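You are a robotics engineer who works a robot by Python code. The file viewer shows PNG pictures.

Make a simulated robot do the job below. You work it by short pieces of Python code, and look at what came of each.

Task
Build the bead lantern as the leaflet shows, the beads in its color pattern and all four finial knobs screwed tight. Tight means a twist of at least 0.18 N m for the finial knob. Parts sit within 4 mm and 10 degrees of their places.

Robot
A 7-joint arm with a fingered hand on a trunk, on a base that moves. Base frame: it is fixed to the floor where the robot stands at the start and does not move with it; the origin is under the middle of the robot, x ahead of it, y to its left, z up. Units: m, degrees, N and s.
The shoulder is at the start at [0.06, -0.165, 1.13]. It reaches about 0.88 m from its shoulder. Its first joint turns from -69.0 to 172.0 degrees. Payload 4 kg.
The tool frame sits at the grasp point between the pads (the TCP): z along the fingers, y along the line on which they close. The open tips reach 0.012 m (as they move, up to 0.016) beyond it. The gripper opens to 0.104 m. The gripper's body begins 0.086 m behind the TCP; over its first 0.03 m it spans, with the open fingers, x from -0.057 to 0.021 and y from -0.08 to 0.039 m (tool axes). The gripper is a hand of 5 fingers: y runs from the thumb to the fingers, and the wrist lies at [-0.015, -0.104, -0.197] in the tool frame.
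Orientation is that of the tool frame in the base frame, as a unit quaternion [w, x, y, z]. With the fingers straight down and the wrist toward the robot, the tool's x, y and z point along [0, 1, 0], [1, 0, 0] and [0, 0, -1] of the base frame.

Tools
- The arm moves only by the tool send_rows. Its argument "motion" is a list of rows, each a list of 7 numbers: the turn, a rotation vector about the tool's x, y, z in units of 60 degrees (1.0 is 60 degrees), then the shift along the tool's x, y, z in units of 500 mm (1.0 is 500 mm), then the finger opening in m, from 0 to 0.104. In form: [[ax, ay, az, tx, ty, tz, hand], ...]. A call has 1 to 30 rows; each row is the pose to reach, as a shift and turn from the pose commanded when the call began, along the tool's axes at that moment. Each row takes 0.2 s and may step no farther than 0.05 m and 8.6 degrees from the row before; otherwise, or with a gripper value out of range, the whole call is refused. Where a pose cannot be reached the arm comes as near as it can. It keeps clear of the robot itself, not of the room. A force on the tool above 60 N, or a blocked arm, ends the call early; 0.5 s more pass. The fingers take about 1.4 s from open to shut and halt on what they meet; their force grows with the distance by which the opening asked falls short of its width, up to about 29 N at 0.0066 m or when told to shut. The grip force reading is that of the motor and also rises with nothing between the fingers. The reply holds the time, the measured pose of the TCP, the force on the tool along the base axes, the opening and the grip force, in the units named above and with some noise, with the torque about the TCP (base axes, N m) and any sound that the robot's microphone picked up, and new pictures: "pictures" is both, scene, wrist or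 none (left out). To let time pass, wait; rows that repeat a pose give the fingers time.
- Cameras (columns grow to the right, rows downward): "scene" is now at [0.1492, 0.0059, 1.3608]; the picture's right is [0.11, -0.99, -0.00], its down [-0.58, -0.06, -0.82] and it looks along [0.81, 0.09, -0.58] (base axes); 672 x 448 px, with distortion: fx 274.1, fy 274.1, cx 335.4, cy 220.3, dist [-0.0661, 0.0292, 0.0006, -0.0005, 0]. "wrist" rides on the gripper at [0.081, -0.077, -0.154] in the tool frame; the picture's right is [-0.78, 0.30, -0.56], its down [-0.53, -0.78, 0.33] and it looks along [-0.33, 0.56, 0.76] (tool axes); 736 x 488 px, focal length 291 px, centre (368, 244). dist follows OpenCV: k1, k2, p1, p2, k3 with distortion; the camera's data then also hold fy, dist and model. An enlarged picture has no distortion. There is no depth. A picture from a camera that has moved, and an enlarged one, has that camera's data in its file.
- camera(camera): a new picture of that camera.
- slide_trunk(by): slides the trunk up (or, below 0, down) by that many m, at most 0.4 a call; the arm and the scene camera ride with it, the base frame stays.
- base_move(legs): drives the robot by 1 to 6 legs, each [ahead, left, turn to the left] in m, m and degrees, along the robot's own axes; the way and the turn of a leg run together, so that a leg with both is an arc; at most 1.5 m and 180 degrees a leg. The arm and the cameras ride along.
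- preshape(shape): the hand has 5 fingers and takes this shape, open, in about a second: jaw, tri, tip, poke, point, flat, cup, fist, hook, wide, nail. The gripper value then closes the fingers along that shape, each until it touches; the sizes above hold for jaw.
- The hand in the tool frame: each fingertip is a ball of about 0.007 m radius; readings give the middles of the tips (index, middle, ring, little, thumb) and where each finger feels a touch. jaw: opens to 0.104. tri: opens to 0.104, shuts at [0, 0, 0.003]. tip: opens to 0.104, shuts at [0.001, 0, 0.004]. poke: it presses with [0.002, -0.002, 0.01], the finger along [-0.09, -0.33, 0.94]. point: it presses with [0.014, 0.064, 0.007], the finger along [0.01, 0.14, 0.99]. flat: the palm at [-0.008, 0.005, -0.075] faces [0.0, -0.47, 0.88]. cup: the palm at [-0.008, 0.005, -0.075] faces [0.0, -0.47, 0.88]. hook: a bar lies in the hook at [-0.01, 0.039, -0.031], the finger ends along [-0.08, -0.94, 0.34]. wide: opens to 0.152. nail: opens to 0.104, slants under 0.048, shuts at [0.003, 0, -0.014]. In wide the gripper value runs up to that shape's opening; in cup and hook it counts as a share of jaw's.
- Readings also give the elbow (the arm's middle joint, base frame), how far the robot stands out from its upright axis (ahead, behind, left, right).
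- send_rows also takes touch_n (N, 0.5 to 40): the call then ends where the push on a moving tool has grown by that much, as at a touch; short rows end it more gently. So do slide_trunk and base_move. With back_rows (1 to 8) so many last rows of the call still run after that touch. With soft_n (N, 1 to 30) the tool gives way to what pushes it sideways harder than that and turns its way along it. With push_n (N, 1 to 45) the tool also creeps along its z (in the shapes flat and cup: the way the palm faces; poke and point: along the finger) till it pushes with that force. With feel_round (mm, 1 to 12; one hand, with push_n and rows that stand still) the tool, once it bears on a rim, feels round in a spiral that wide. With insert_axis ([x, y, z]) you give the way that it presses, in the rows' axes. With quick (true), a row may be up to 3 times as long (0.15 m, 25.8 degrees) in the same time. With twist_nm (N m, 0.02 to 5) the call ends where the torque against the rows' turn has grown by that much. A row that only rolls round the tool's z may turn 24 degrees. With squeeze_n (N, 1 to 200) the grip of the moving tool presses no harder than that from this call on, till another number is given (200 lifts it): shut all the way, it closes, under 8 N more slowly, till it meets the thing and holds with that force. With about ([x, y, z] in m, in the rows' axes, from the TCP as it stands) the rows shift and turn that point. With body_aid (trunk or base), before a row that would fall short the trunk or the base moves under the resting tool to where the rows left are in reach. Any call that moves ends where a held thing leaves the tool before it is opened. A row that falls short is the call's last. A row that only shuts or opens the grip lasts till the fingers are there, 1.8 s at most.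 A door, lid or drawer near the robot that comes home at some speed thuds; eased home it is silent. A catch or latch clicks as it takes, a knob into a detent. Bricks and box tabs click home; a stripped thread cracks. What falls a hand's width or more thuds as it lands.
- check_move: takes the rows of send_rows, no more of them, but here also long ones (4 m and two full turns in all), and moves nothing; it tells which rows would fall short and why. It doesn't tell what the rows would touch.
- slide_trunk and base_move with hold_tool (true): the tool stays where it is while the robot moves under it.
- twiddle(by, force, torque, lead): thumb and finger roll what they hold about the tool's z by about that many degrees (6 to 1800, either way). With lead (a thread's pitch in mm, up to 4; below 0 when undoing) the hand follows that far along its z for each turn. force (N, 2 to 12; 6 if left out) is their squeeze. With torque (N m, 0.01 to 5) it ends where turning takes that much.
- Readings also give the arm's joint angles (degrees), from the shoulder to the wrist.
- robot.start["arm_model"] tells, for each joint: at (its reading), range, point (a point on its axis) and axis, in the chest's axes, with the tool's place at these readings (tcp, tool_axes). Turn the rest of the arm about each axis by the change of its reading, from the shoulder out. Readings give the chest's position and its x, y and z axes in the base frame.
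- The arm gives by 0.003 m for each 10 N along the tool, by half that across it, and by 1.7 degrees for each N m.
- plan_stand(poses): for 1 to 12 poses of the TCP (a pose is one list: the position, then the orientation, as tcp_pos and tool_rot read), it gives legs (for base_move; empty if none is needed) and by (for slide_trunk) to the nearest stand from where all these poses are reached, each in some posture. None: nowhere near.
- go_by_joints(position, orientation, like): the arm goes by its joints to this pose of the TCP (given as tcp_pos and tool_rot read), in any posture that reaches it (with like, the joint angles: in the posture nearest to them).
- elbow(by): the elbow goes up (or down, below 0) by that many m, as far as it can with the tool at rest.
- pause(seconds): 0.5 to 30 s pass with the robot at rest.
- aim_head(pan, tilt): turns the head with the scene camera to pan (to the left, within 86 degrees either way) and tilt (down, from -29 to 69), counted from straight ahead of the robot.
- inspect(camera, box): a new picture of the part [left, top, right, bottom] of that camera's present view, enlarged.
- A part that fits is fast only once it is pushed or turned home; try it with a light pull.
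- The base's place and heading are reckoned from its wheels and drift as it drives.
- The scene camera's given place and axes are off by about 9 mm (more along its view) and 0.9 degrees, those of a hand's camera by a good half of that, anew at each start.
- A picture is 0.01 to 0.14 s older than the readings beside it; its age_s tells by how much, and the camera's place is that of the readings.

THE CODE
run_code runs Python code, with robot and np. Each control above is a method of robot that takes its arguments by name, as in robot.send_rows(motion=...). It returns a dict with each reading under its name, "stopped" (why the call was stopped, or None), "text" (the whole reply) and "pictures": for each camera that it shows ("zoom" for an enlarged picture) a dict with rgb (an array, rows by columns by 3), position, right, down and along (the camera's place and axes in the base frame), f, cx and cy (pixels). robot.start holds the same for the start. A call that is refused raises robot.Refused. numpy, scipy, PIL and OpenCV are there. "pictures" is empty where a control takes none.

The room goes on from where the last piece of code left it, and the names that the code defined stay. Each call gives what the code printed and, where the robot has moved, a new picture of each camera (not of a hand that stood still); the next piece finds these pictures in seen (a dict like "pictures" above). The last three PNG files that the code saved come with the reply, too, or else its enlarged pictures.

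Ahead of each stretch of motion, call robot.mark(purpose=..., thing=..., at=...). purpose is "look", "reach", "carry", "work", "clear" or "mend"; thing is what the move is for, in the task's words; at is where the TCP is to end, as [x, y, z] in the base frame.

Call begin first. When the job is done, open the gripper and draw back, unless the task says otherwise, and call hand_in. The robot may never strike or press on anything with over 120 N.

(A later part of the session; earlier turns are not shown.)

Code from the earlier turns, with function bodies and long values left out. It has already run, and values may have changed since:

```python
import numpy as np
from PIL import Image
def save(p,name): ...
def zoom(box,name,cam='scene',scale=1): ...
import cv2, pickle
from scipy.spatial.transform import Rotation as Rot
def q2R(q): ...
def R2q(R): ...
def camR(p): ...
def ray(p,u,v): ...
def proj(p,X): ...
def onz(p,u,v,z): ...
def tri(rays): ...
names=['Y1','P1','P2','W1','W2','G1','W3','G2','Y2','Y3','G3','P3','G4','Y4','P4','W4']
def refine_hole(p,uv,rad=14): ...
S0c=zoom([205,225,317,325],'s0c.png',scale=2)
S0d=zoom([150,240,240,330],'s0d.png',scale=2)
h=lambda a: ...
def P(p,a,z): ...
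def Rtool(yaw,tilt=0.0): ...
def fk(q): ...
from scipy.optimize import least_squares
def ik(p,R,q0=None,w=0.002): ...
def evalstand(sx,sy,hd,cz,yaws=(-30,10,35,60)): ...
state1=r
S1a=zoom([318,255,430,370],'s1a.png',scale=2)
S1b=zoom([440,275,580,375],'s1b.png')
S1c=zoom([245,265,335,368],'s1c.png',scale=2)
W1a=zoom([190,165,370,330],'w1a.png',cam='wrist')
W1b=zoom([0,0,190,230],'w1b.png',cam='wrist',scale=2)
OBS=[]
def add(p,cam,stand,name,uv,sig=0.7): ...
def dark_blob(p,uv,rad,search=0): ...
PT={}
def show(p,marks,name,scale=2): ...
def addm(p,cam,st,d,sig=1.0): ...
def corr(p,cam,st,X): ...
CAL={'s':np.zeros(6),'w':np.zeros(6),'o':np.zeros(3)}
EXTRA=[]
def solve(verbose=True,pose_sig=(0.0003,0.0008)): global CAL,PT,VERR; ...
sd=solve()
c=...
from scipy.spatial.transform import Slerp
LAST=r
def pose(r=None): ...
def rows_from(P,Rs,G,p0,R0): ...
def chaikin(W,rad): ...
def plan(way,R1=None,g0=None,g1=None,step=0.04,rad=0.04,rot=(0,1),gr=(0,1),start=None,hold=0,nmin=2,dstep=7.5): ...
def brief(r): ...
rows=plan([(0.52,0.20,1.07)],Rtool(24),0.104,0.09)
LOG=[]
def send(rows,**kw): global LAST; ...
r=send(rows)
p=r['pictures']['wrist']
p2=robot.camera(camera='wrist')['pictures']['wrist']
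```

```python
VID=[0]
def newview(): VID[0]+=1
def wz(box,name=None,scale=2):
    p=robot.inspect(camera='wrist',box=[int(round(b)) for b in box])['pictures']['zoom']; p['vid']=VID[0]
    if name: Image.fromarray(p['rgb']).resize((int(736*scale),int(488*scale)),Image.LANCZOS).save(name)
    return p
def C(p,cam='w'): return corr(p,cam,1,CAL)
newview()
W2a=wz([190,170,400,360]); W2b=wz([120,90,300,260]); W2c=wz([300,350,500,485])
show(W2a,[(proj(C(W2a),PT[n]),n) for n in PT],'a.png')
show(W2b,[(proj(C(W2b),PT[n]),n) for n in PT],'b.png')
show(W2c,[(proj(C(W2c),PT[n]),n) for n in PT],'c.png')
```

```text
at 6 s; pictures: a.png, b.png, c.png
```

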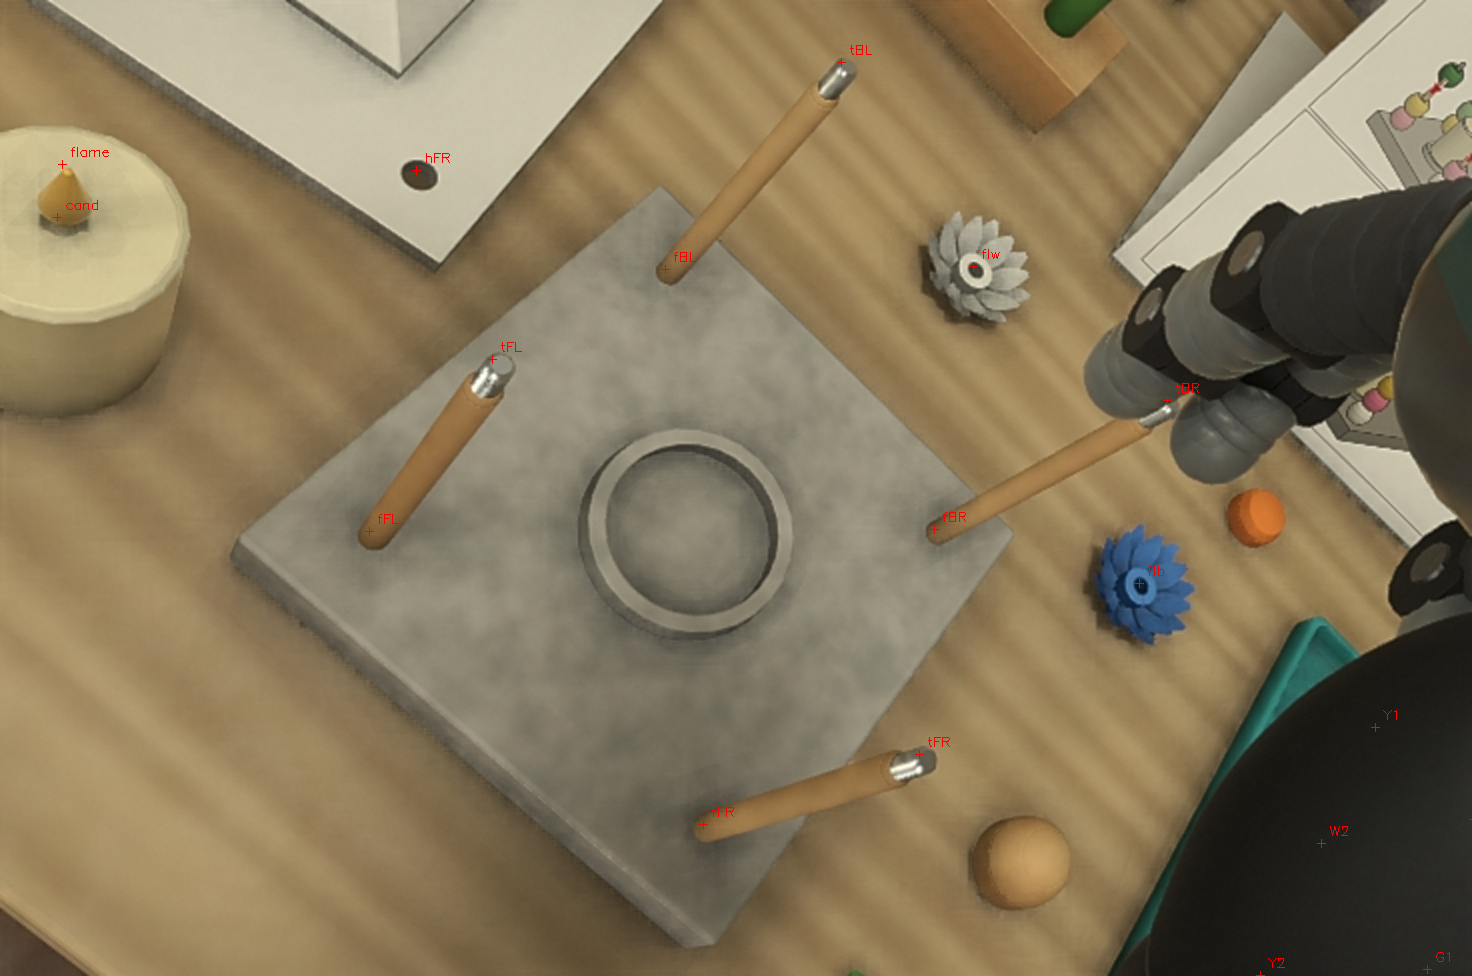

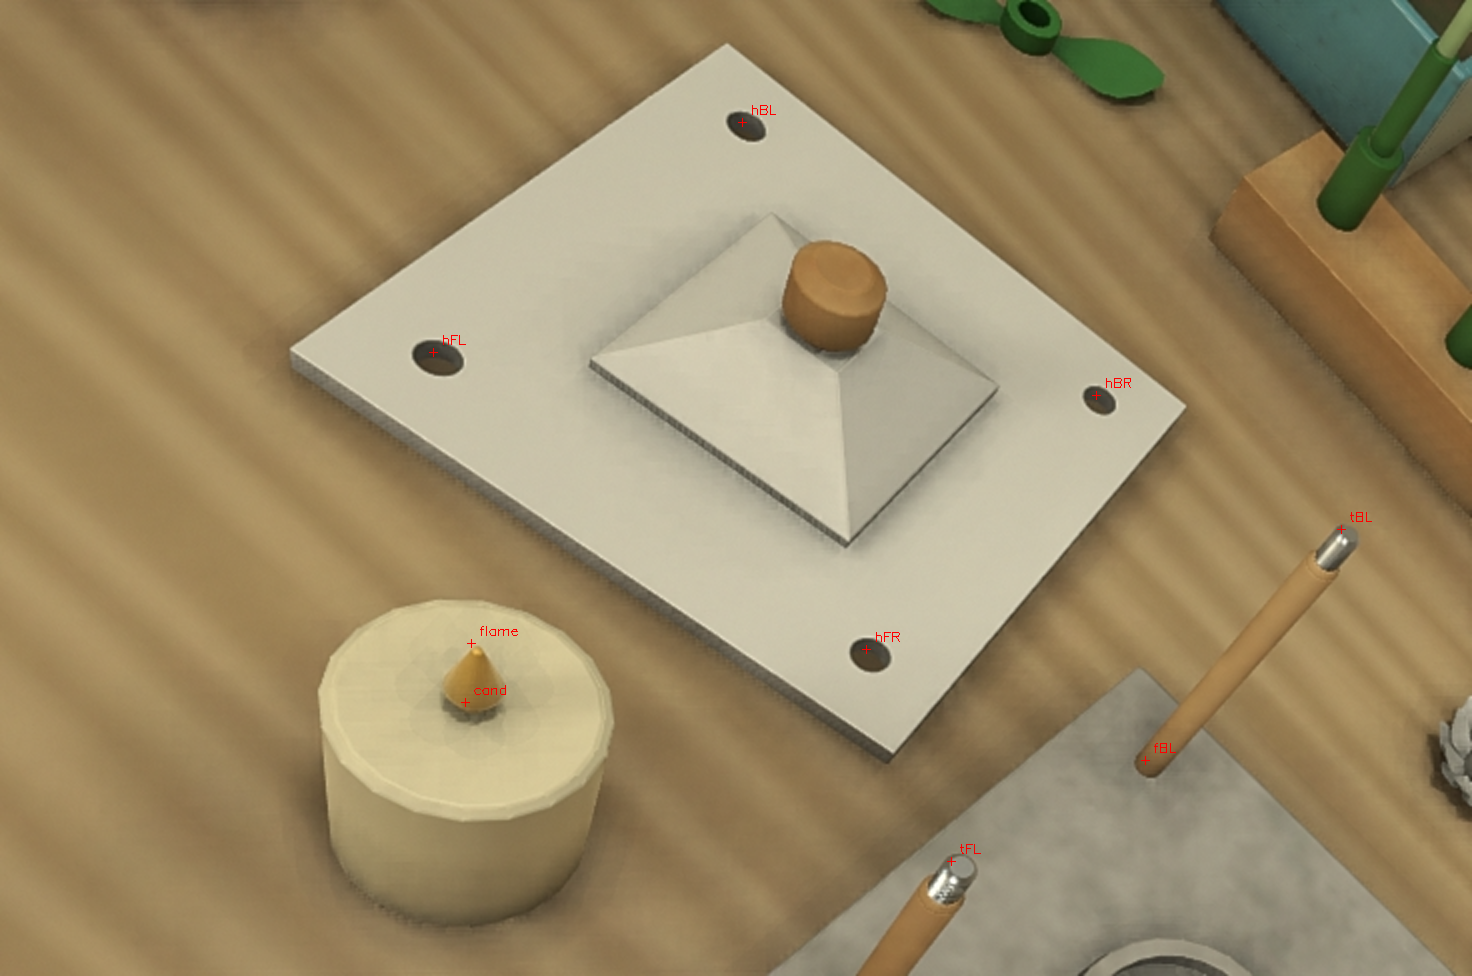

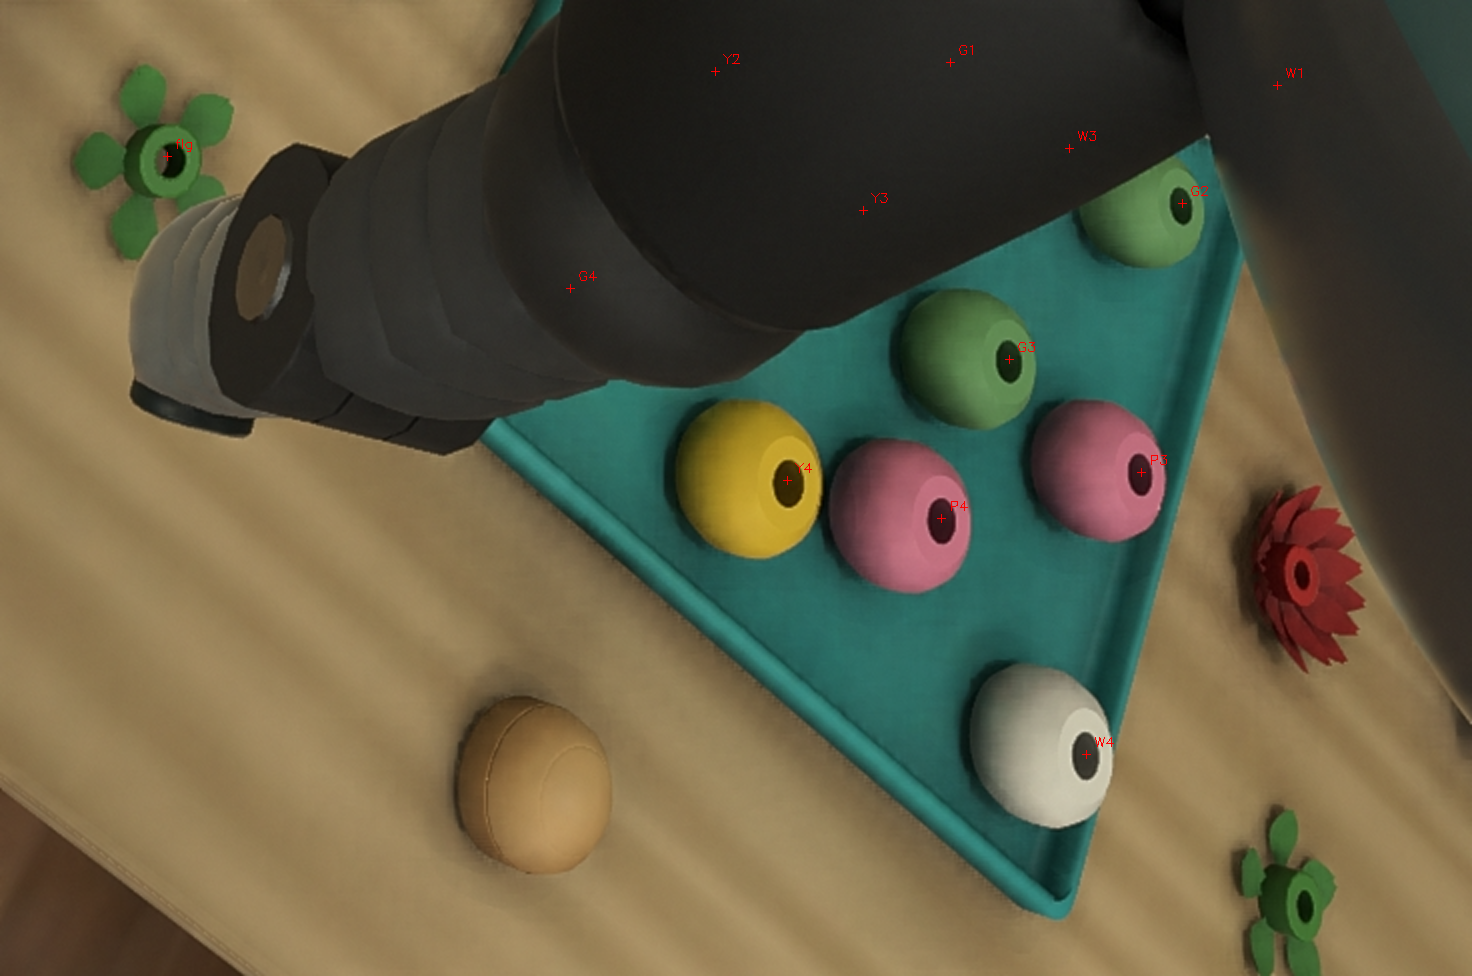

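```python
addm(W2a,'w',1,{'tFL':(502,366),'tFR':(925,760),'tBL':(846,69),'fFL':(375,534),'fFR':(707,828),'fBL':(668,272),'fBR':(937,532),'flw':(976,270),'flb':(1140,586)})
addm(W2b,'w',1,{'tFL':(963,867),'tBL':(1347,535),'cand':(470,706),'flame':(477,650)})
addm(W2c,'w',1,{'flg':(168,159)})
def auto_holes(p,ns,cam='w',d=0.0093,search=5,sig=0.5):
    got=[]
    for n in ns:
        q=C(p,cam); uv=proj(q,PT[n]); dep=np.dot(PT[n]-q['position'],q['along'])
        if dep<=0 or not(0<uv[0]<p['rgb'].shape[1] and 0<uv[1]<p['rgb'].shape[0]): continue
        px=d*p['f']/dep
        b=dark_blob(p,uv,int(px*0.85)+3,search=search)
        if b and 0.75<b[1]/px<1.35 and np.linalg.norm(b[0]-uv)<px*0.5: add(p,cam,1,n,b[0],max(sig,px*0.015)); got.append((n,(b[0]-uv).round(1),round(b[1]/px,2)))
    return got
print(auto_holes(W2b,['hFL','hFR','hBL','hBR']))
print(auto_holes(W2c,['Y4','P4','W4','G3','P3','G2']))
sd=solve()
for n in sorted(PT): print(n,PT[n].round(4),(sd[n]*1e3).round(1))
print(np.linalg.norm(PT['tFL']-PT['tFR']))
```

```text
[('hFR', array([1.9, 2.9]), np.float64(1.2)), ('hBL', array([1.9, 2.3]), np.float64(1.27)), ('hBR', array([1.7, 2.5]), np.float64(1.16))]
[('Y4', array([0.3, 1.6]), np.float64(1.12)), ('P4', array([-0.1,  1.3]), np.float64(1.12)), ('W4', array([-0.6,  0.9]), np.float64(1.17)), ('G3', array([-0.2,  1.4]), np.float64(1.1)), ('P3', array([-0.6,  1.2]), np.float64(1.12)), ('G2', array([-0.6,  1.5]), np.float64(1.07))]
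rms px 0.25
s mm [3.7 4.2 0.7] deg [0.35 0.19 0.58] sd [2.6 3.2 2.7] [0.08 0.16 0.12]
w mm [-0.2 -2.7 -0.7] deg [0.27 0.26 0.07] sd [3.  3.2 3.1] [0.12 0.09 0.14]
odo [-2.5 -0.1] -0.11
  view ('s', 0, 0) [ 0.11  0.04 -0.16] [-0.01   0.016  0.006]
  view ('s', 1, 0) [-0.1  -0.03  0.16] [ 0.013 -0.015 -0.003]
  view ('w', 0, 0) [ 0.06 -0.25 -0.14] [ 0.055 -0.007  0.053]
  view ('w', 1, 0) [-0.08  0.27  0.23] [-0.065 -0.018 -0.015]
  view ('w', 1, 1) [ 0.02 -0.03 -0.08] [ 0.01   0.03  -0.032]
G1 [ 0.7208 -0.0302  0.8228] [4.2 3.7 3.5]
G2 [ 0.7542 -0.1106  0.8228] [4.3 3.8 3.5]
G3 [ 0.682  -0.0846  0.8228] [4.1 3.6 3.5]
G4 [0.6051 0.0204 0.8228] [3.8 3.4 3.5]
P1 [ 0.7804 -0.0155  0.8228] [4.4 3.8 3.5]
P2 [ 0.7973 -0.0628  0.8228] [4.5 3.9 3.5]
P3 [ 0.6928 -0.1329  0.8228] [4.1 3.6 3.5]
P4 [ 0.6417 -0.0875  0.8228] [4.  3.5 3.5]
W1 [ 0.8075 -0.1229  0.8228] [4.5 3.9 3.5]
W2 [0.7167 0.0301 0.8228] [4.2 3.7 3.5]
W3 [ 0.7349 -0.0725  0.8228] [4.3 3.7 3.5]
W4 [ 0.6346 -0.1502  0.8228] [4.  3.5 3.5]
Y1 [0.768  0.0392 0.8228] [4.3 3.8 3.5]
Y2 [0.6654 0.021  0.8228] [4.  3.5 3.5]
Y3 [ 0.6745 -0.0303  0.8228] [4.  3.6 3.5]
Y4 [ 0.6175 -0.048   0.8228] [3.9 3.4 3.5]
cand [0.5157 0.3832 0.8576] [3.6 3.4 3.5]
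fBL [0.6528 0.3138 0.8162] [4.  3.7 3.5]
fBR [0.6731 0.1994 0.8162] [4.  3.6 3.5]
fFL [0.5384 0.2935 0.8162] [3.6 3.4 3.5]
fFR [0.5587 0.1791 0.8162] [3.6 3.3 3.5]
flame [0.516  0.383  0.8837] [3.6 3.4 3.5]
flb [0.7374 0.135  0.8008] [4.3 3.8 3.8]
flg [0.5639 0.099  0.8008] [3.7 3.3 3.7]
flw [0.7632 0.2617 0.8008] [4.5 3.9 3.8]
hBL [0.6833 0.5276 0.8   ] [4.2 4.1 3.6]
hBR [0.7244 0.419  0.8   ] [4.3 4.  3.6]
hFL [0.5746 0.4864 0.8   ] [3.9 3.8 3.6]
hFR [0.6158 0.3778 0.8   ] [3.9 3.7 3.6]
tBL [0.6527 0.3138 0.9426] [4.  3.7 3.3]
tBR [0.6731 0.1994 0.9426] [4.  3.6 3.3]
tFL [0.5385 0.2935 0.9427] [3.6 3.4 3.3]
tFR [0.5587 0.1791 0.9426] [3.6 3.3 3.3]
0.1160908447342417
at 6 s; pictures: none, as the robot has not moved
```

```python
MS=[(robot.start,robot.start['pictures']['wrist']),(state1,W1a),(LAST,W2a)]
for r_,p in MS:
    t,R=pose(r_); print((R.T@(p['position']-t)).round(4),(R.T@camR(p)).T.round(4).ravel())
MT=np.mean([pose(a)[1].T@(p['position']-pose(a)[0]) for a,p in MS],0)
MR=Rot.from_matrix([pose(a)[1].T@camR(p) for a,p in MS]).mean().as_matrix()
def toolpose(p):
    U,_,Vt=np.linalg.svd(camR(p)); R=U@Vt@MR.T
    return np.array(p['position'])-R@MT,R
def sphere_outline(q,X,r,n=60):
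    d=np.array(X)-q['position']; D=np.linalg.norm(d); d/=D
    a=np.cross(d,[0,0,1.]);a/=np.linalg.norm(a);b=np.cross(d,a)
    c=np.array(X)-d*r*r/D; rr=r*np.sqrt(1-(r/D)**2)
    return np.array([proj(q,c+rr*(np.cos(t)*a+np.sin(t)*b)) for t in np.linspace(0,2*np.pi,n)])
def showc(p,curves,name,scale=2,marks=()):
    im=cv2.resize(np.ascontiguousarray(p['rgb']),None,fx=scale,fy=scale,interpolation=cv2.INTER_CUBIC)
    for c in curves:
        for uv in c:
            if np.abs(uv).max()<5000: cv2.circle(im,(int(round(uv[0]*scale-0.5)),int(round(uv[1]*scale-0.5))),1,(255,0,0),-1)
    for uv,t in marks:
        if np.abs(uv).max()<5000:
            c=(int(round(uv[0]*scale-0.5)),int(round(uv[1]*scale-0.5))); cv2.drawMarker(im,c,(0,0,255),cv2.MARKER_CROSS,9,1); cv2.putText(im,t,(c[0]+8,c[1]-8),0,0.45,(0,0,255),1)
    Image.fromarray(im).save(name)
F1=wz([335,200,455,280]); F2=wz([290,345,410,425])
t,R=toolpose(F1); ft=np.array(LAST['fingertips'])
for p,nm in ((F1,'a.png'),(F2,'b.png')):
    showc(p,[sphere_outline(C(p),t+R@f,0.007) for f in ft[[0,1,4]]],nm)
```

```text
[ 0.0796 -0.0797 -0.1537] [-0.7762  0.2957 -0.5567 -0.5339 -0.7781  0.331  -0.3354  0.5542  0.7618]
[ 0.0807 -0.078  -0.1549] [-0.7755  0.295  -0.5581 -0.5347 -0.7767  0.3326 -0.3355  0.5563  0.7602]
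[ 0.0804 -0.0764 -0.1547] [-0.7774  0.297  -0.5546 -0.5345 -0.7766  0.3334 -0.3317  0.5555  0.7624]
at 6 s; pictures: a.png, b.png
```

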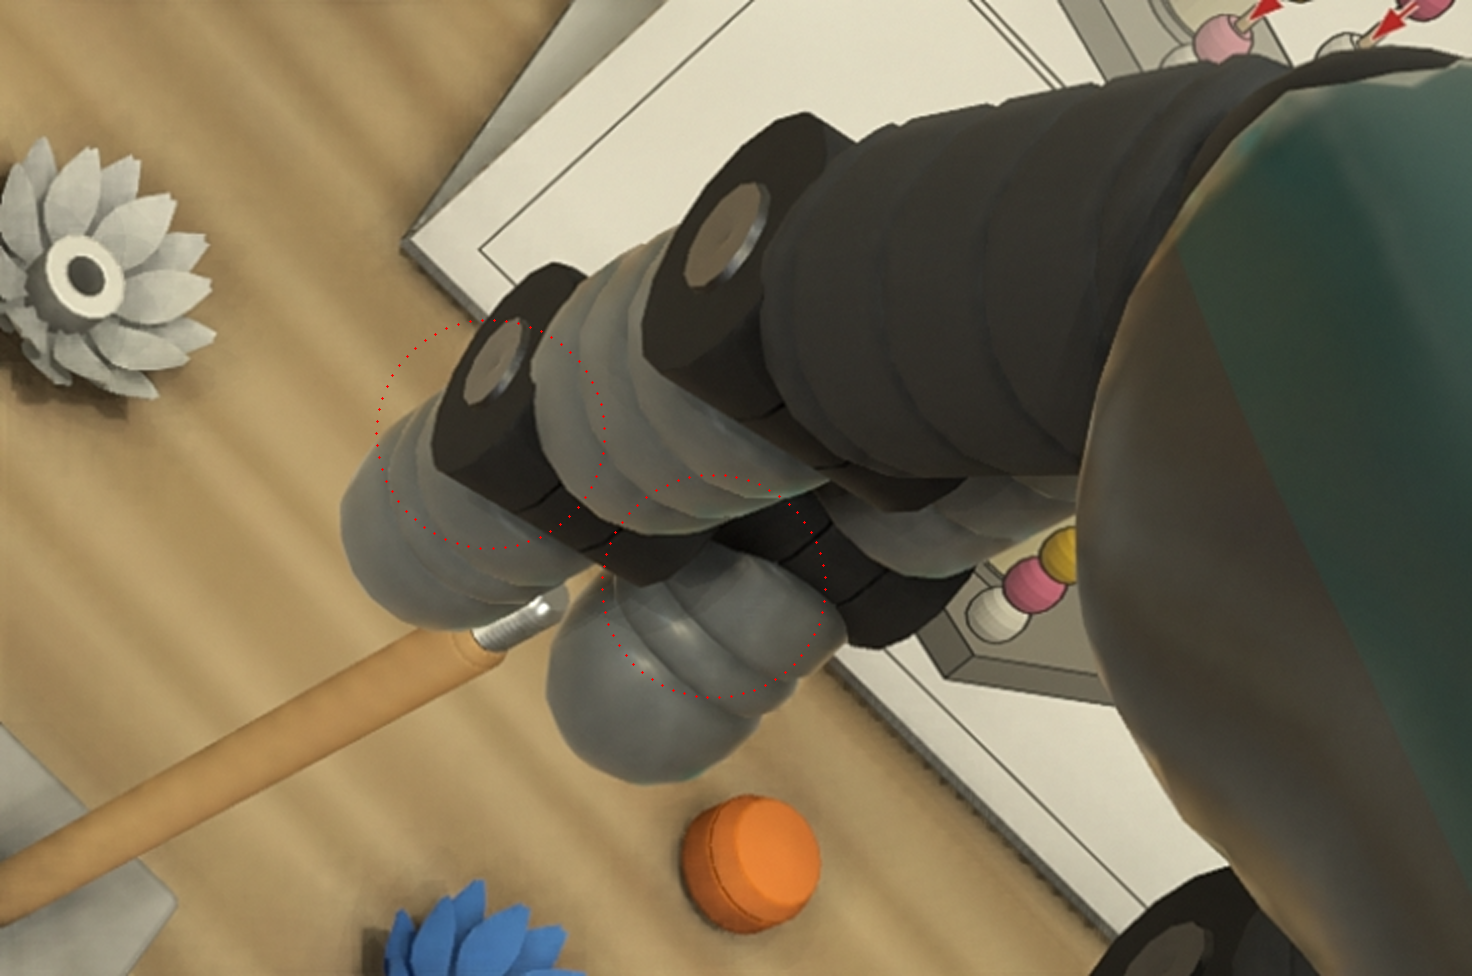

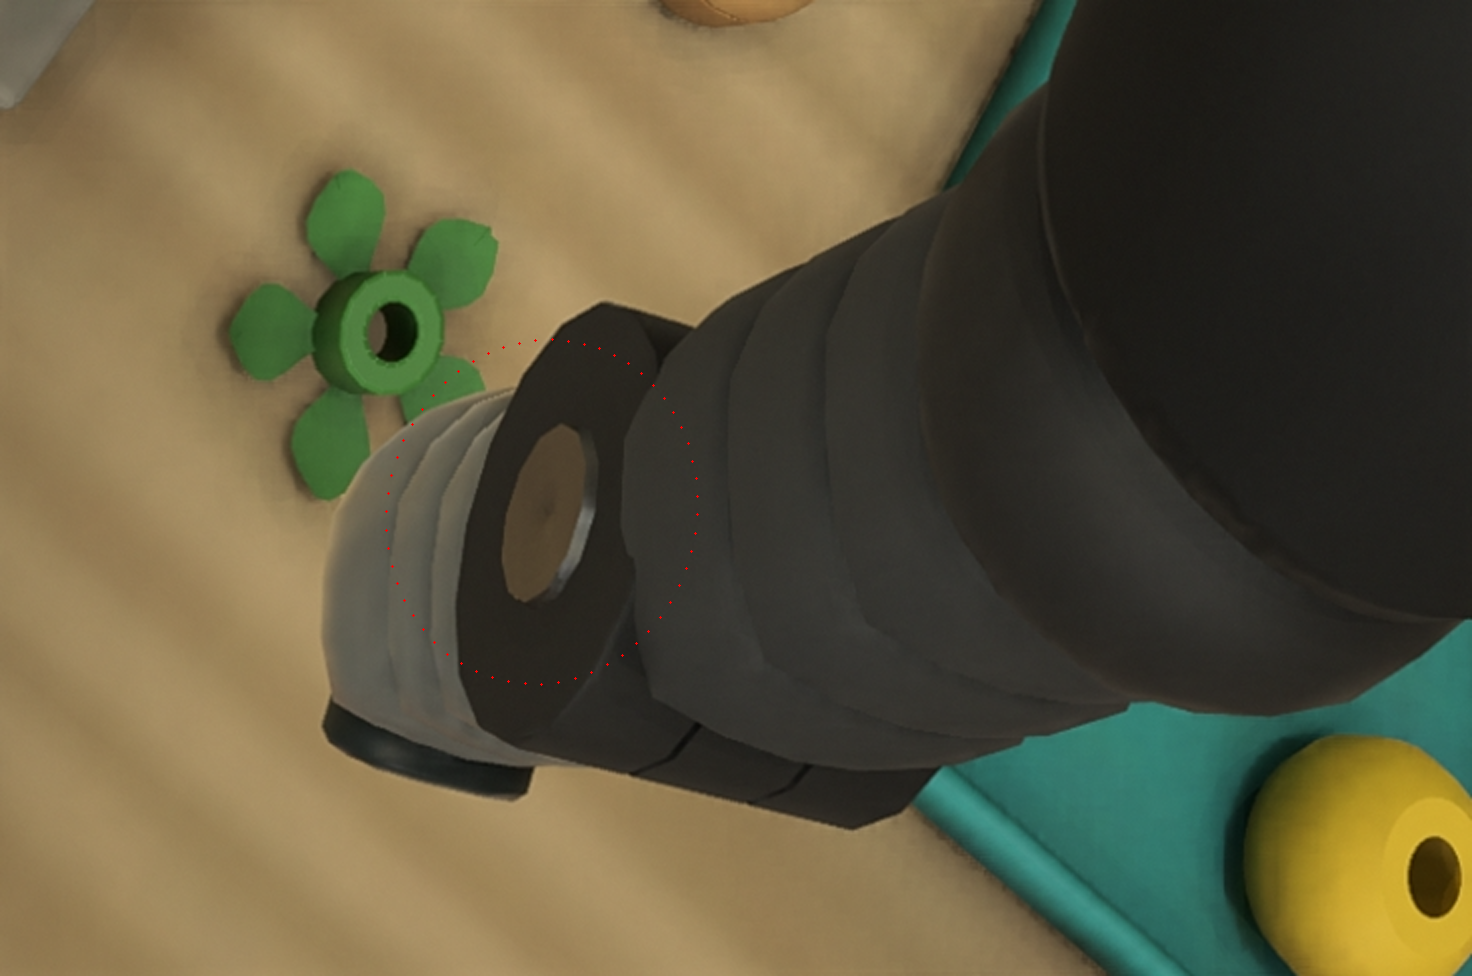

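```python
for r_,p in MS:
    t,R=pose(r_); print((camR(p).T@(t-p['position'])).round(4), toolpose(p)[0].round(4), t, toolpose(p)[1][:,2].round(4))
t1,Rr1=toolpose(W1a); t2,Rr2=toolpose(W2a)
print('cmd',np.array(rows[-1][3:6])*0.5,np.array(rows[-1][:3])*60)
print('cam',(Rr1.T@(t2-t1)).round(4),np.degrees(Rot.from_matrix(Rr1.T@Rr2).as_rotvec()).round(2))
a,Ra=pose(state1);b,Rb=pose(LAST)
print('tcp',(Ra.T@(b-a)).round(4),np.degrees(Rot.from_matrix(Ra.T@Rb).as_rotvec()).round(2))
print(MT,MR.T)
```

```text
[-0.0002  0.0314  0.188 ] [ 0.388  -0.3497  1.1253] [ 0.3899 -0.3489  1.1261] [-2.5e-03  6.0e-04 -1.0e+00]
[-0.0009  0.0341  0.1883] [ 0.5324 -0.0909  1.1264] [ 0.5322 -0.0911  1.1257] [-2.7e-03 -3.0e-04 -1.0e+00]
[-0.0006  0.0352  0.187 ] [0.5208 0.2007 1.0706] [0.5195 0.1994 1.0706] [ 0.0039 -0.0012 -1.    ]
cmd [0.28892403 0.03702508 0.0560588 ] [ -0.22153524  -0.13015566 -14.34482288]
cam [0.2893 0.0376 0.0558] [ -0.35  -0.16 -14.09]
tcp [0.2884 0.0364 0.0555] [ -0.44  -0.39 -14.01]
[ 0.08024695 -0.07803903 -0.1544236 ] [[-0.77637772  0.29589301 -0.55649345]
 [-0.53439234 -0.77716861  0.33231578]
 [-0.33415932  0.55538841  0.76149935]]
at 6 s; pictures: none, as the robot has not moved
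```

```python
MT=np.array([0.081,-0.077,-0.154])
TIPOBS=[(F1,ft[0],(450/2,520/2),0.0012),(F1,ft[1],(655/2,680/2),0.0012),(F2,ft[4],(485/2,578/2),0.0015)]
def tipres(G,Cc):
    out=[]
    for p,X,uv,sg in TIPOBS:
        c=MR.T@(X-MT)-Cc['w'][:3]; c=Rot.from_rotvec(-Cc['w'][3:]).apply(c)
        out+= [(c[0]-c[2]*(uv[0]-p['cx'])/p['f'])/sg,(c[1]-c[2]*(uv[1]-p['cy'])/p['f'])/sg]
    return np.array(out)
EXTRA[:]=[tipres]
sd=solve(); print(tipres(None,CAL).round(2))
for n in ['cand','flame','tFL','tFR','tBL','tBR','fFL','hFL','G4','W1']: print(n,PT[n].round(4),(sd[n]*1e3).round(1))
```

```text
rms px 0.25
s mm [ 3.3 -1.1 -0.6] deg [0.36 0.14 0.55] sd [1.2 1.4 2. ] [0.08 0.11 0.09]
w mm [ 3.1 -6.5 -3.1] deg [0.31 0.25 0.03] sd [0.8 0.8 2.4] [0.1  0.08 0.1 ]
odo [-2.6 -0.2] -0.12
  view ('s', 0, 0) [ 0.11  0.04 -0.15] [-0.012  0.016  0.006]
  view ('s', 1, 0) [-0.11 -0.04  0.15] [ 0.014 -0.015 -0.002]
  view ('w', 0, 0) [ 0.06 -0.26 -0.15] [ 0.054 -0.008  0.053]
  view ('w', 1, 0) [-0.07  0.26  0.22] [-0.063 -0.017 -0.013]
  view ('w', 1, 1) [ 0.   -0.01 -0.06] [ 0.008  0.028 -0.034]
[-0.23 -0.16  0.67 -0.75  0.01  0.69]
cand [0.5182 0.385  0.8617] [1.9 1.1 2.8]
flame [0.5184 0.3848 0.8878] [1.9 1.1 2.7]
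tFL [0.541  0.295  0.9469] [1.8 1.  2.5]
tFR [0.5614 0.1805 0.9469] [1.8 1.  2.5]
tBL [0.6556 0.3155 0.9468] [2.1 1.1 2.5]
tBR [0.6761 0.2009 0.9469] [2.  1.1 2.5]
fFL [0.541  0.2951 0.8202] [1.8 1.  2.7]
hFL [0.5771 0.4885 0.8039] [2.2 1.4 2.9]
G4 [0.6081 0.0214 0.8268] [1.8 1.1 2.7]
W1 [ 0.8111 -0.122   0.8268] [2.3 1.6 2.7]
at 6 s; pictures: none, as the robot has not moved
```

```python
def cur():
    return toolpose(robot.camera(camera='wrist')['pictures']['wrist'])
def pose(r=None):
    if r is None: return cur()
    return np.array(r['tcp_pos'],float),q2R(r['tool_rot'])
def brief(r):
    p,R=cur(); yaw=np.degrees(np.arctan2(R[1,1],R[0,1]))
    print('t',r['clock'],'pos',p.round(4),'d(tcp)',((r['tcp_pos']-p)*1e3).round(1),'yaw %.1f'%yaw,'zax',R[:2,2].round(4),'F',r['ft_force'],'M',r['moment'],'w',r['grip_width'],'gf',r['gripper_force'],'stop',r['stopped'])
    known=('clock','tcp_pos','tool_rot','ft_force','moment','grip_width','gripper_force','shape','fingertips','joint angles','elbow','trunk travel','robot x','stands out','chest','head pan')
    for l in r['text'].split('\n'):
        if not l.startswith(known): print('   >',l)
rows=plan([(0.518,0.385,1.03),(0.518,0.385,0.925)],Rtool(30),0.09,0.07,rad=0.07,rot=(0,0.7))
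print(len(rows),robot.check_move(motion=rows)['text'])
r=send(rows); print(r['joint angles'],r['fingertips'])
newview()
W3a=wz([250,230,450,430]); W3b=wz([330,150,530,350])
t,R=toolpose(W3a); ft=np.array(r['fingertips'])
def circle3(q,c,r,n=60,Rm=np.eye(3)): return np.array([proj(q,np.array(c)+Rm@np.array([r*np.cos(a),r*np.sin(a),0])) for a in np.linspace(0,2*np.pi,n)])
showc(W3a,[sphere_outline(C(W3a),t+R@f,0.007) for f in ft[[0,1,4]]]+[circle3(C(W3a),PT['cand'],0.021)],'a.png',marks=[(proj(C(W3a),PT[n]),n) for n in PT])
```

```text
9 would fall short: row 4, 5, 6, 7, 8, 9 (row 4: joint 1, 2 at its end (1 is at the shoulder); short by 0.027 m and 1.0 degrees; another posture of the arm reaches the last pose; with body_aid the robot looks for a place from which the rows are in reach)
fingertips at the last pose, as now bent (base frame): [[0.557, 0.419, 0.921], [0.566, 0.404, 0.921], [0.523, 0.361, 0.98], [0.527, 0.351, 0.987], [0.47, 0.359, 0.922]]
t 7.8 pos [0.5167 0.2891 1.0504] d(tcp) [ 1.2 -0.5 -0.6] yaw 27.0 zax [0.0011 0.0022] F [-0.2, -0.4, 0.0] M [0.01, 0.02, 0.0] w 0.0801 gf 0.0 stop None
   > out of reach, approached as far as the arm can: row 4 (row 4: joint 1, 2 at its end (1 is at the shoulder); short by 0.028 m and 1.0 degrees)
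   > joints allow a turn about the tool's z of: [0.0, -90.0]
[-64.5, 146.9, 87.2, 125.3, 77.5, -77.8, 78.5] [[0.0087, 0.0483, 0.0044], [-0.0097, 0.0486, 0.0044], [-0.0256, -0.0066, -0.0548], [-0.0365, -0.0079, -0.0604], [0.0001, -0.0478, 0.0028]]
at 8 s; pictures: scene, wrist, a.png
```

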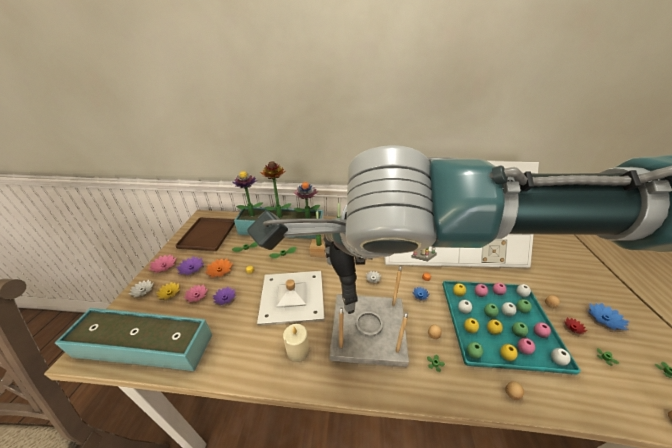

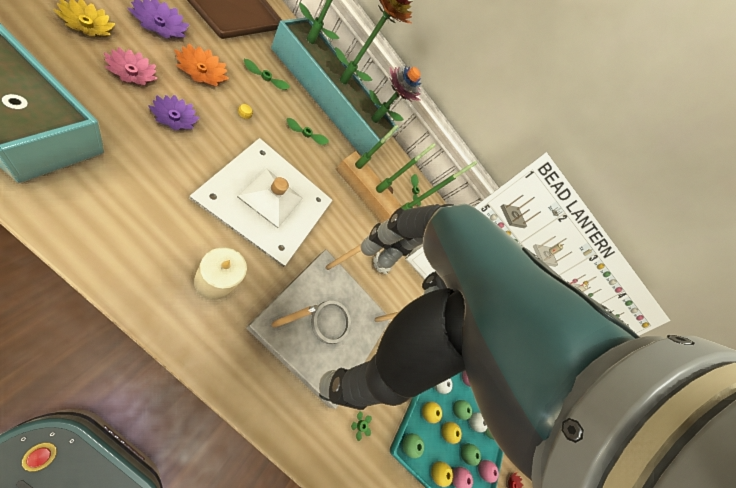

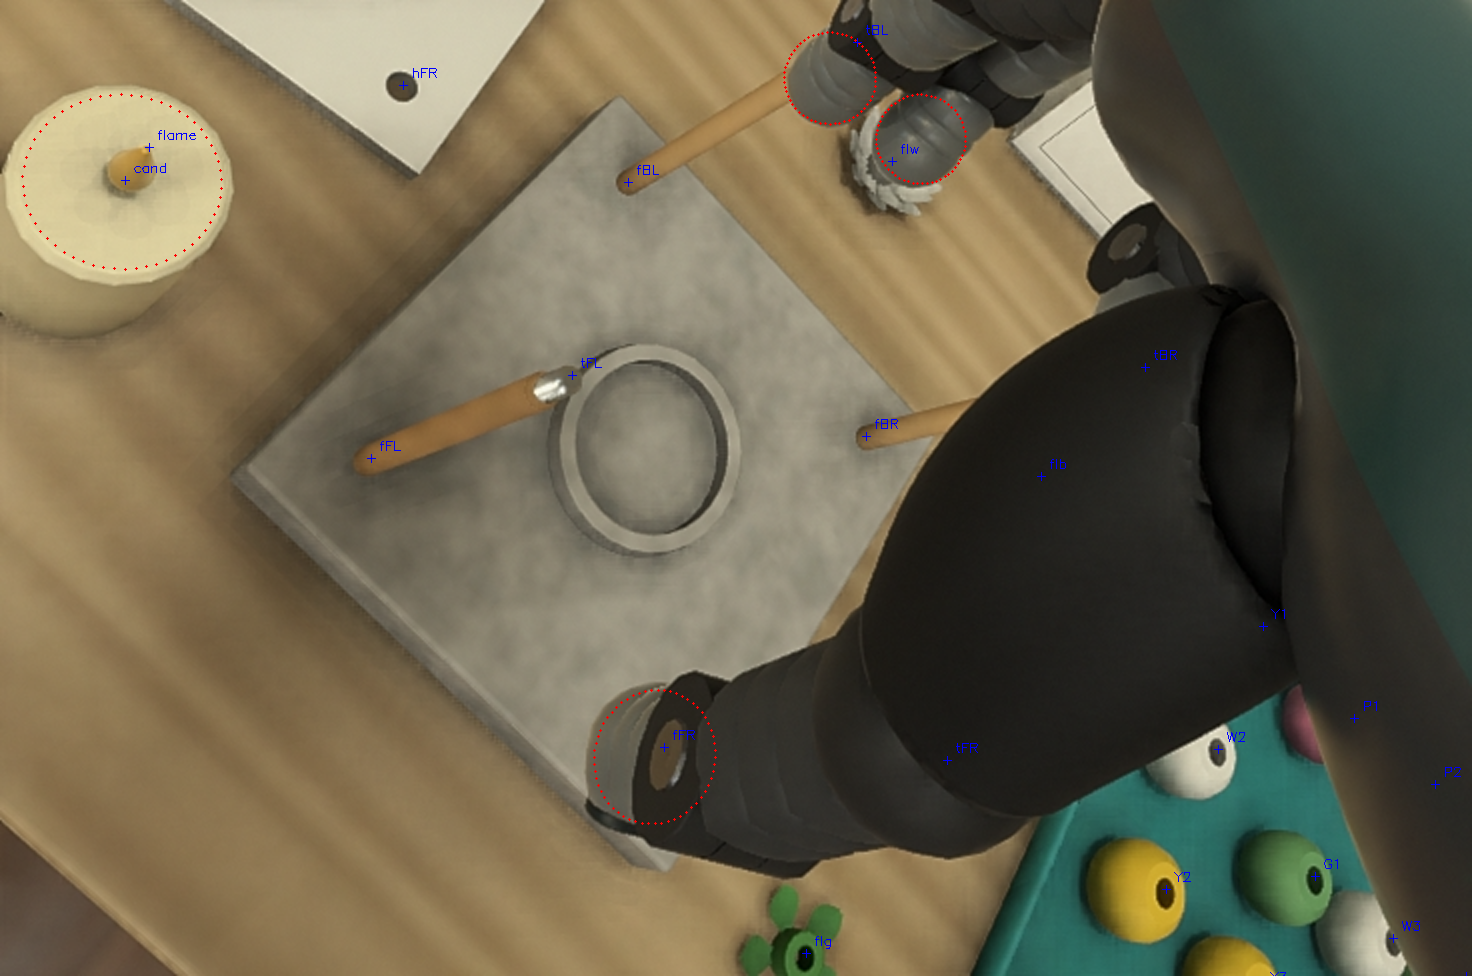

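```python
print(LAST['elbow'],LAST['chest position'])
CH=np.array(LAST['chest position']); CA=np.array(LAST['chest axes']).T
def ik_el(p,R,ez,q0):
    pc=CA.T@(np.array(p)-CH); Rc=CA.T@R
    def f(q):
        a,b,pts=fk(q)
        return np.r_[(a-pc)*10,Rot.from_matrix(b@Rc.T).as_rotvec(),(pts[3][2]+CH[2]-ez)*1]
    s=least_squares(f,q0); return s.x,np.linalg.norm(s.fun),CA@fk(s.x)[2][3]+CH
t,R=cur()
for nm,(pp,RR) in {'now':(t,R),'cand':((0.518,0.385,0.85),Rtool(30)),'FR':((0.56,0.18,0.98),Rtool(30))}.items():
    q=np.array(LAST['joint angles'])
    for ez in (1.35,1.3,1.25,1.2,1.15,1.1,1.05,1.0):
        q,e,el=ik_el(pp,RR,ez,q); print(nm,ez,q.round(0),round(e,3),el.round(2))
```

```text
[0.4715, -0.0849, 1.2567] [0.0938, 0.1844, 1.1304]
now 1.35 [-43. 151.  65. 126.  85. -58.  81.] 0.0 [ 0.42 -0.08  1.35]
now 1.3 [-55. 147.  77. 126.  81. -69.  80.] 0.0 [ 0.45 -0.09  1.3 ]
now 1.25 [-66. 146.  89. 126.  77. -79.  78.] 0.0 [ 0.47 -0.09  1.25]
now 1.2 [-77. 147. 101. 126.  73. -88.  75.] 0.0 [ 0.49 -0.08  1.2 ]
now 1.15 [-88. 149. 112. 126.  68. -98.  72.] 0.0 [ 0.5  -0.07  1.15]
now 1.1 [ -98.  154.  122.  126.   63. -107.   68.] 0.0 [ 0.51 -0.05  1.1 ]
now 1.05 [-107.  160.  132.  126.   55. -117.   62.] 0.0 [ 0.51 -0.01  1.05]
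now 1.0 [-116.  169.  141.  126.   44. -127.   52.] 0.0 [0.49 0.04 1.  ]
cand 1.35 [-41. 207.  28. 114.  32. -21. 164.] 0.004 [0.36 0.23 1.35]
cand 1.3 [-27. 233.  17. 114. -36. -22. 254.] 0.0 [0.24 0.33 1.3 ]
cand 1.25 [-20. 246.  14. 114. -49. -32. 277.] 0.0 [0.19 0.35 1.25]
cand 1.2 [-12. 256.  13. 114. -52. -40. 289.] 0.0 [0.16 0.37 1.2 ]
cand 1.15 [ 10. 265.  28. 114. -52. -48. 298.] 0.0 [0.14 0.37 1.15]
cand 1.1 [144. 265. 156. 114. -51. -56. 306.] 0.0 [0.12 0.37 1.1 ]
cand 1.05 [162. 256. 167. 114. -49. -63. 313.] 0.0 [0.12 0.36 1.05]
cand 1.0 [168. 247. 167. 114. -46. -71. 320.] 0.0 [0.12 0.34 1.  ]
FR 1.35 [-34. 142.  33. 131.  73. -35.  74.] 0.0 [ 0.38 -0.14  1.35]
FR 1.3 [-43. 133.  46. 131.  72. -46.  69.] 0.0 [ 0.39 -0.17  1.3 ]
FR 1.25 [-55. 127.  60. 131.  71. -56.  65.] 0.0 [ 0.41 -0.19  1.25]
FR 1.2 [-69. 124.  77. 131.  69. -65.  61.] 0.0 [ 0.42 -0.2   1.2 ]
FR 1.15 [-85. 123.  95. 131.  67. -73.  57.] 0.0 [ 0.42 -0.2   1.15]
FR 1.1 [-101.  125.  112.  131.   64.  -82.   53.] 0.0 [ 0.43 -0.19  1.1 ]
FR 1.05 [-114.  130.  127.  131.   61.  -90.   49.] 0.0 [ 0.43 -0.18  1.05]
FR 1.0 [-124.  137.  140.  131.   56.  -99.   43.] 0.0 [ 0.43 -0.15  1.  ]
at 8 s; pictures: none, as the robot has not moved
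```

```python
qn=np.array(LAST['joint angles'])
def sim(qa,qb):
    for s in np.linspace(0,1,11):
        a,b,pts=fk(qa+(qb-qa)*s)
        print('  ',(CA@a+CH).round(3),'z',(CA@b)[:,2].round(2),'elbow',(CA@pts[3]+CH).round(2),'wrist',(CA@pts[5]+CH).round(2))
for ez in (1.2,1.12):
    q,e,el=ik_el((0.518,0.385,1.04),Rtool(30),ez,np.array([110,25,-90,120,70,-85,75.])); print(ez,q.round(0),e,el.round(2)); sim(qn,q)
for nm,(pp,RR) in {'cand':((0.518,0.385,0.85),Rtool(30)),'FR':((0.56,0.18,0.98),Rtool(30)),'G4':((0.61,0.02,0.81),Rtool(30)),'k3':((0.587,-0.31,0.81),Rtool(10))}.items():
    q=np.array([110,25,-90,120,70,-85,75.])
    for ez in (1.25,1.2,1.15,1.1,1.05,1.0):
        q,e,el=ik_el(pp,RR,ez,q); print(nm,ez,q.round(0),round(e,3),el.round(2))
```

```text
1.2 [101.  17. -82. 113.  69. -87.  76.] 7.358246656413642e-08 [0.51 0.01 1.2 ]
   [0.516 0.292 1.05 ] z [ 0. -0. -1.] elbow [ 0.47 -0.09  1.26] wrist [0.43 0.23 1.25]
   [0.595 0.167 1.087] z [ 0.12 -0.08 -0.99] elbow [ 0.4  -0.16  1.29] wrist [0.47 0.15 1.27]
   [0.623 0.04  1.116] z [ 0.15 -0.06 -0.99] elbow [ 0.33 -0.23  1.29] wrist [0.49 0.05 1.29]
   [ 0.62  -0.056  1.11 ] z [ 0.16  0.05 -0.99] elbow [ 0.28 -0.27  1.24] wrist [ 0.49 -0.04  1.29]
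   [ 0.614 -0.096  1.073] z [ 0.14  0.23 -0.96] elbow [ 0.25 -0.29  1.17] wrist [ 0.49 -0.1   1.26]
   [ 0.62  -0.07   1.028] z [ 0.09  0.42 -0.9 ] elbow [ 0.27 -0.29  1.09] wrist [ 0.51 -0.11  1.22]
   [0.632 0.013 1.003] z [-0.01  0.56 -0.83] elbow [ 0.32 -0.26  1.04] wrist [ 0.53 -0.07  1.18]
   [0.631 0.128 1.008] z [-0.14  0.58 -0.8 ] elbow [ 0.39 -0.21  1.02] wrist [0.55 0.01 1.18]
   [0.603 0.244 1.029] z [-0.23  0.48 -0.84] elbow [ 0.46 -0.14  1.05] wrist [0.55 0.12 1.21]
   [0.557 0.334 1.044] z [-0.2   0.27 -0.94] elbow [ 0.5  -0.07  1.11] wrist [0.5  0.23 1.23]
   [0.518 0.385 1.04 ] z [ 0.  0. -1.] elbow [0.51 0.01 1.2 ] wrist [0.44 0.32 1.24]
1.12 [  87.   13.  -67.  113.   59. -101.   69.] 2.9585873133501644e-10 [0.52 0.03 1.12]
   [0.516 0.292 1.05 ] z [ 0. -0. -1.] elbow [ 0.47 -0.09  1.26] wrist [0.43 0.23 1.25]
   [0.597 0.164 1.087] z [ 0.12 -0.09 -0.99] elbow [ 0.41 -0.16  1.29] wrist [0.47 0.15 1.27]
   [0.625 0.033 1.114] z [ 0.16 -0.1  -0.98] elbow [ 0.34 -0.23  1.28] wrist [0.49 0.06 1.29]
   [ 0.62  -0.07   1.106] z [ 0.14 -0.02 -0.99] elbow [ 0.28 -0.27  1.23] wrist [ 0.49 -0.04  1.29]
   [ 0.608 -0.119  1.063] z [ 0.1   0.13 -0.99] elbow [ 0.26 -0.29  1.16] wrist [ 0.49 -0.1   1.25]
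   [ 0.609 -0.103  1.009] z [ 0.05  0.31 -0.95] elbow [ 0.26 -0.29  1.08] wrist [ 0.5  -0.12  1.21]
   [ 0.621 -0.028  0.973] z [-0.04  0.45 -0.89] elbow [ 0.31 -0.26  1.02] wrist [ 0.53 -0.09  1.17]
   [0.628 0.083 0.969] z [-0.15  0.49 -0.86] elbow [ 0.37 -0.2   0.99] wrist [ 0.56 -0.01  1.16]
   [0.613 0.204 0.992] z [-0.23  0.41 -0.88] elbow [ 0.44 -0.13  1.  ] wrist [0.55 0.1  1.18]
   [0.571 0.31  1.022] z [-0.19  0.23 -0.95] elbow [ 0.5  -0.05  1.04] wrist [0.51 0.22 1.22]
   [0.518 0.385 1.04 ] z [ 0.  0. -1.] elbow [0.52 0.03 1.12] wrist [0.44 0.32 1.24]
cand 1.25 [ 112.    5. -127.  114.   52.  -53.  109.] 0.0 [0.5  0.08 1.25]
cand 1.2 [ 103.   10. -118.  114.   50.  -62.  101.] 0.0 [0.51 0.05 1.2 ]
cand 1.15 [  94.   14. -109.  114.   47.  -69.   93.] 0.0 [0.52 0.03 1.15]
cand 1.1 [  85.   17. -100.  114.   43.  -76.   86.] 0.0 [0.52 0.01 1.1 ]
cand 1.05 [ 76.  17. -91. 114.  39. -83.  79.] 0.0 [0.51 0.01 1.05]
cand 1.0 [ 66.  17. -82. 114.  34. -88.  71.] 0.0 [0.49 0.01 1.  ]
FR 1.25 [ 125.   53. -120.  131.   71.  -56.   65.] 0.0 [ 0.41 -0.19  1.25]
FR 1.2 [ 110.   56. -103.  131.   69.  -65.   61.] 0.0 [ 0.42 -0.2   1.2 ]
FR 1.15 [ 95.  57. -85. 131.  67. -73.  57.] 0.0 [ 0.42 -0.2   1.15]
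FR 1.1 [ 79.  55. -68. 131.  64. -82.  53.] 0.0 [ 0.43 -0.19  1.1 ]
FR 1.05 [ 66.  50. -53. 131.  61. -90.  49.] 0.0 [ 0.43 -0.18  1.05]
FR 1.0 [ 56.  43. -40. 131.  56. -99.  43.] 0.0 [ 0.43 -0.15  1.  ]
G4 1.25 [ 131.   54. -170.  117.   27.  -16.   86.] 0.0 [ 0.39 -0.2   1.25]
G4 1.2 [ 124.   65. -156.  117.   48.  -24.   56.] 0.0 [ 0.36 -0.24  1.2 ]
G4 1.15 [ 106.   74. -132.  117.   55.  -32.   42.] 0.0 [ 0.34 -0.26  1.15]
G4 1.1 [ 70.  77. -90. 117.  57. -41.  32.] 0.0 [ 0.32 -0.27  1.1 ]
G4 1.05 [ 34.  74. -49. 117.  57. -49.  25.] 0.0 [ 0.3  -0.27  1.05]
G4 1.0 [ 17.  67. -27. 117.  56. -57.  18.] 0.0 [ 0.29 -0.26  1.  ]
k3 1.25 [-21. 115. -38.  88. 207. -17. -96.] 0.0 [ 0.29 -0.26  1.25]
k3 1.2 [ 11. 104. -51.  88. 142. -19. -45.] 0.0 [ 0.23 -0.29  1.2 ]
k3 1.15 [ 63. 100. -90.  88. 114. -28. -27.] 0.0 [ 0.2  -0.3   1.15]
k3 1.1 [ 110.  103. -126.   88.   99.  -38.  -22.] 0.0 [ 0.18 -0.3   1.1 ]
k3 1.05 [ 135.  110. -139.   88.   89.  -48.  -21.] 0.0 [ 0.17 -0.29  1.05]
k3 1.0 [ 150.  117. -143.   88.   80.  -58.  -22.] 0.0 [ 0.17 -0.28  1.  ]
at 8 s; pictures: none, as the robot has not moved
```

```python
W3c=wz([180,130,345,300])
addm(W3a,'w',1,{'fFL':(371,460),'fBL':(629,183),'fBR':(867,438),'flg':(806,957),'flame':(148,149),'cand':(123,182)})
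print(auto_holes(W3c,['hFL','hFR','hBL','hBR'],d=0.0105))
W3d=wz([380,365,510,485]); print(auto_holes(W3d,['Y2','G1','Y3','G4','G3','Y4','P4'],d=0.01))
robot.mark(purpose='mend',thing='candle',at=[0.518,0.385,1.06])
q,e,el=ik_el((0.518,0.385,1.06),Rtool(30),1.17,np.array([110,25,-90,120,70,-85,75.])); print(q.round(0),e)
try:
    r=robot.go_by_joints(position=[0.518,0.385,1.06],orientation=R2q(Rtool(30)),like=[float(v) for v in q]); LAST=r; print(r['text'])
except robot.Refused as ex: print('refused',ex)
```

```text
[('hFL', array([-1.6,  0. ]), np.float64(1.1)), ('hFR', array([-1.1,  0.7]), np.float64(0.98)), ('hBL', array([-0.8, -0.4]), np.float64(1.04)), ('hBR', array([-0.4,  0.4]), np.float64(0.97))]
[('Y2', array([-1. ,  3.4]), np.float64(1.04)), ('G1', array([-0.7,  3.3]), np.float64(1.03)), ('Y3', array([-0.9,  3.7]), np.float64(1.07)), ('G4', array([-1.4,  4.1]), np.float64(1.09)), ('G3', array([-0.9,  3.9]), np.float64(1.1)), ('Y4', array([-1.4,  4.3]), np.float64(1.13))]
[ 96.  15. -72. 112.  66. -96.  72.] 6.610592803202792e-13
clock: 13.7
tcp_pos: [0.5183, 0.3854, 1.0609]
tool_rot: [0.0, 0.5, 0.866, 0.001]
ft_force: [-0.2, 0.3, 0.3]
moment: [0.02, -0.01, 0.01]
grip_width: 0.0798
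gripper_force: 0.1
shape: tri
fingertips: [[0.0087, 0.0483, 0.0044], [-0.0097, 0.0486, 0.0044], [-0.0256, -0.0066, -0.0548], [-0.0359, -0.0083, -0.0629], [0.0001, -0.0493, 0.0028]]
joint angles: [97.3, 15.0, -74.3, 111.8, 66.8, -94.2, 73.0]
elbow: [0.5123, 0.0182, 1.1761]
trunk travel left (down, up): [-0.625, 0.285]
robot x, y, heading: [0.0884, 0.1828, 9.6]
stands out: [0.53, 0.24, 0.24, 0.299]
chest position: [0.0922, 0.186, 1.1321]
chest axes: [[0.9859, 0.1676, -0.0026], [-0.1676, 0.9859, 0.001], [0.0027, -0.0006, 1.0]]
head pan, tilt: [6.5, 35.4]
at 14 s; pictures: scene, wrist, 046_zoom.png, 047_zoom.png
```

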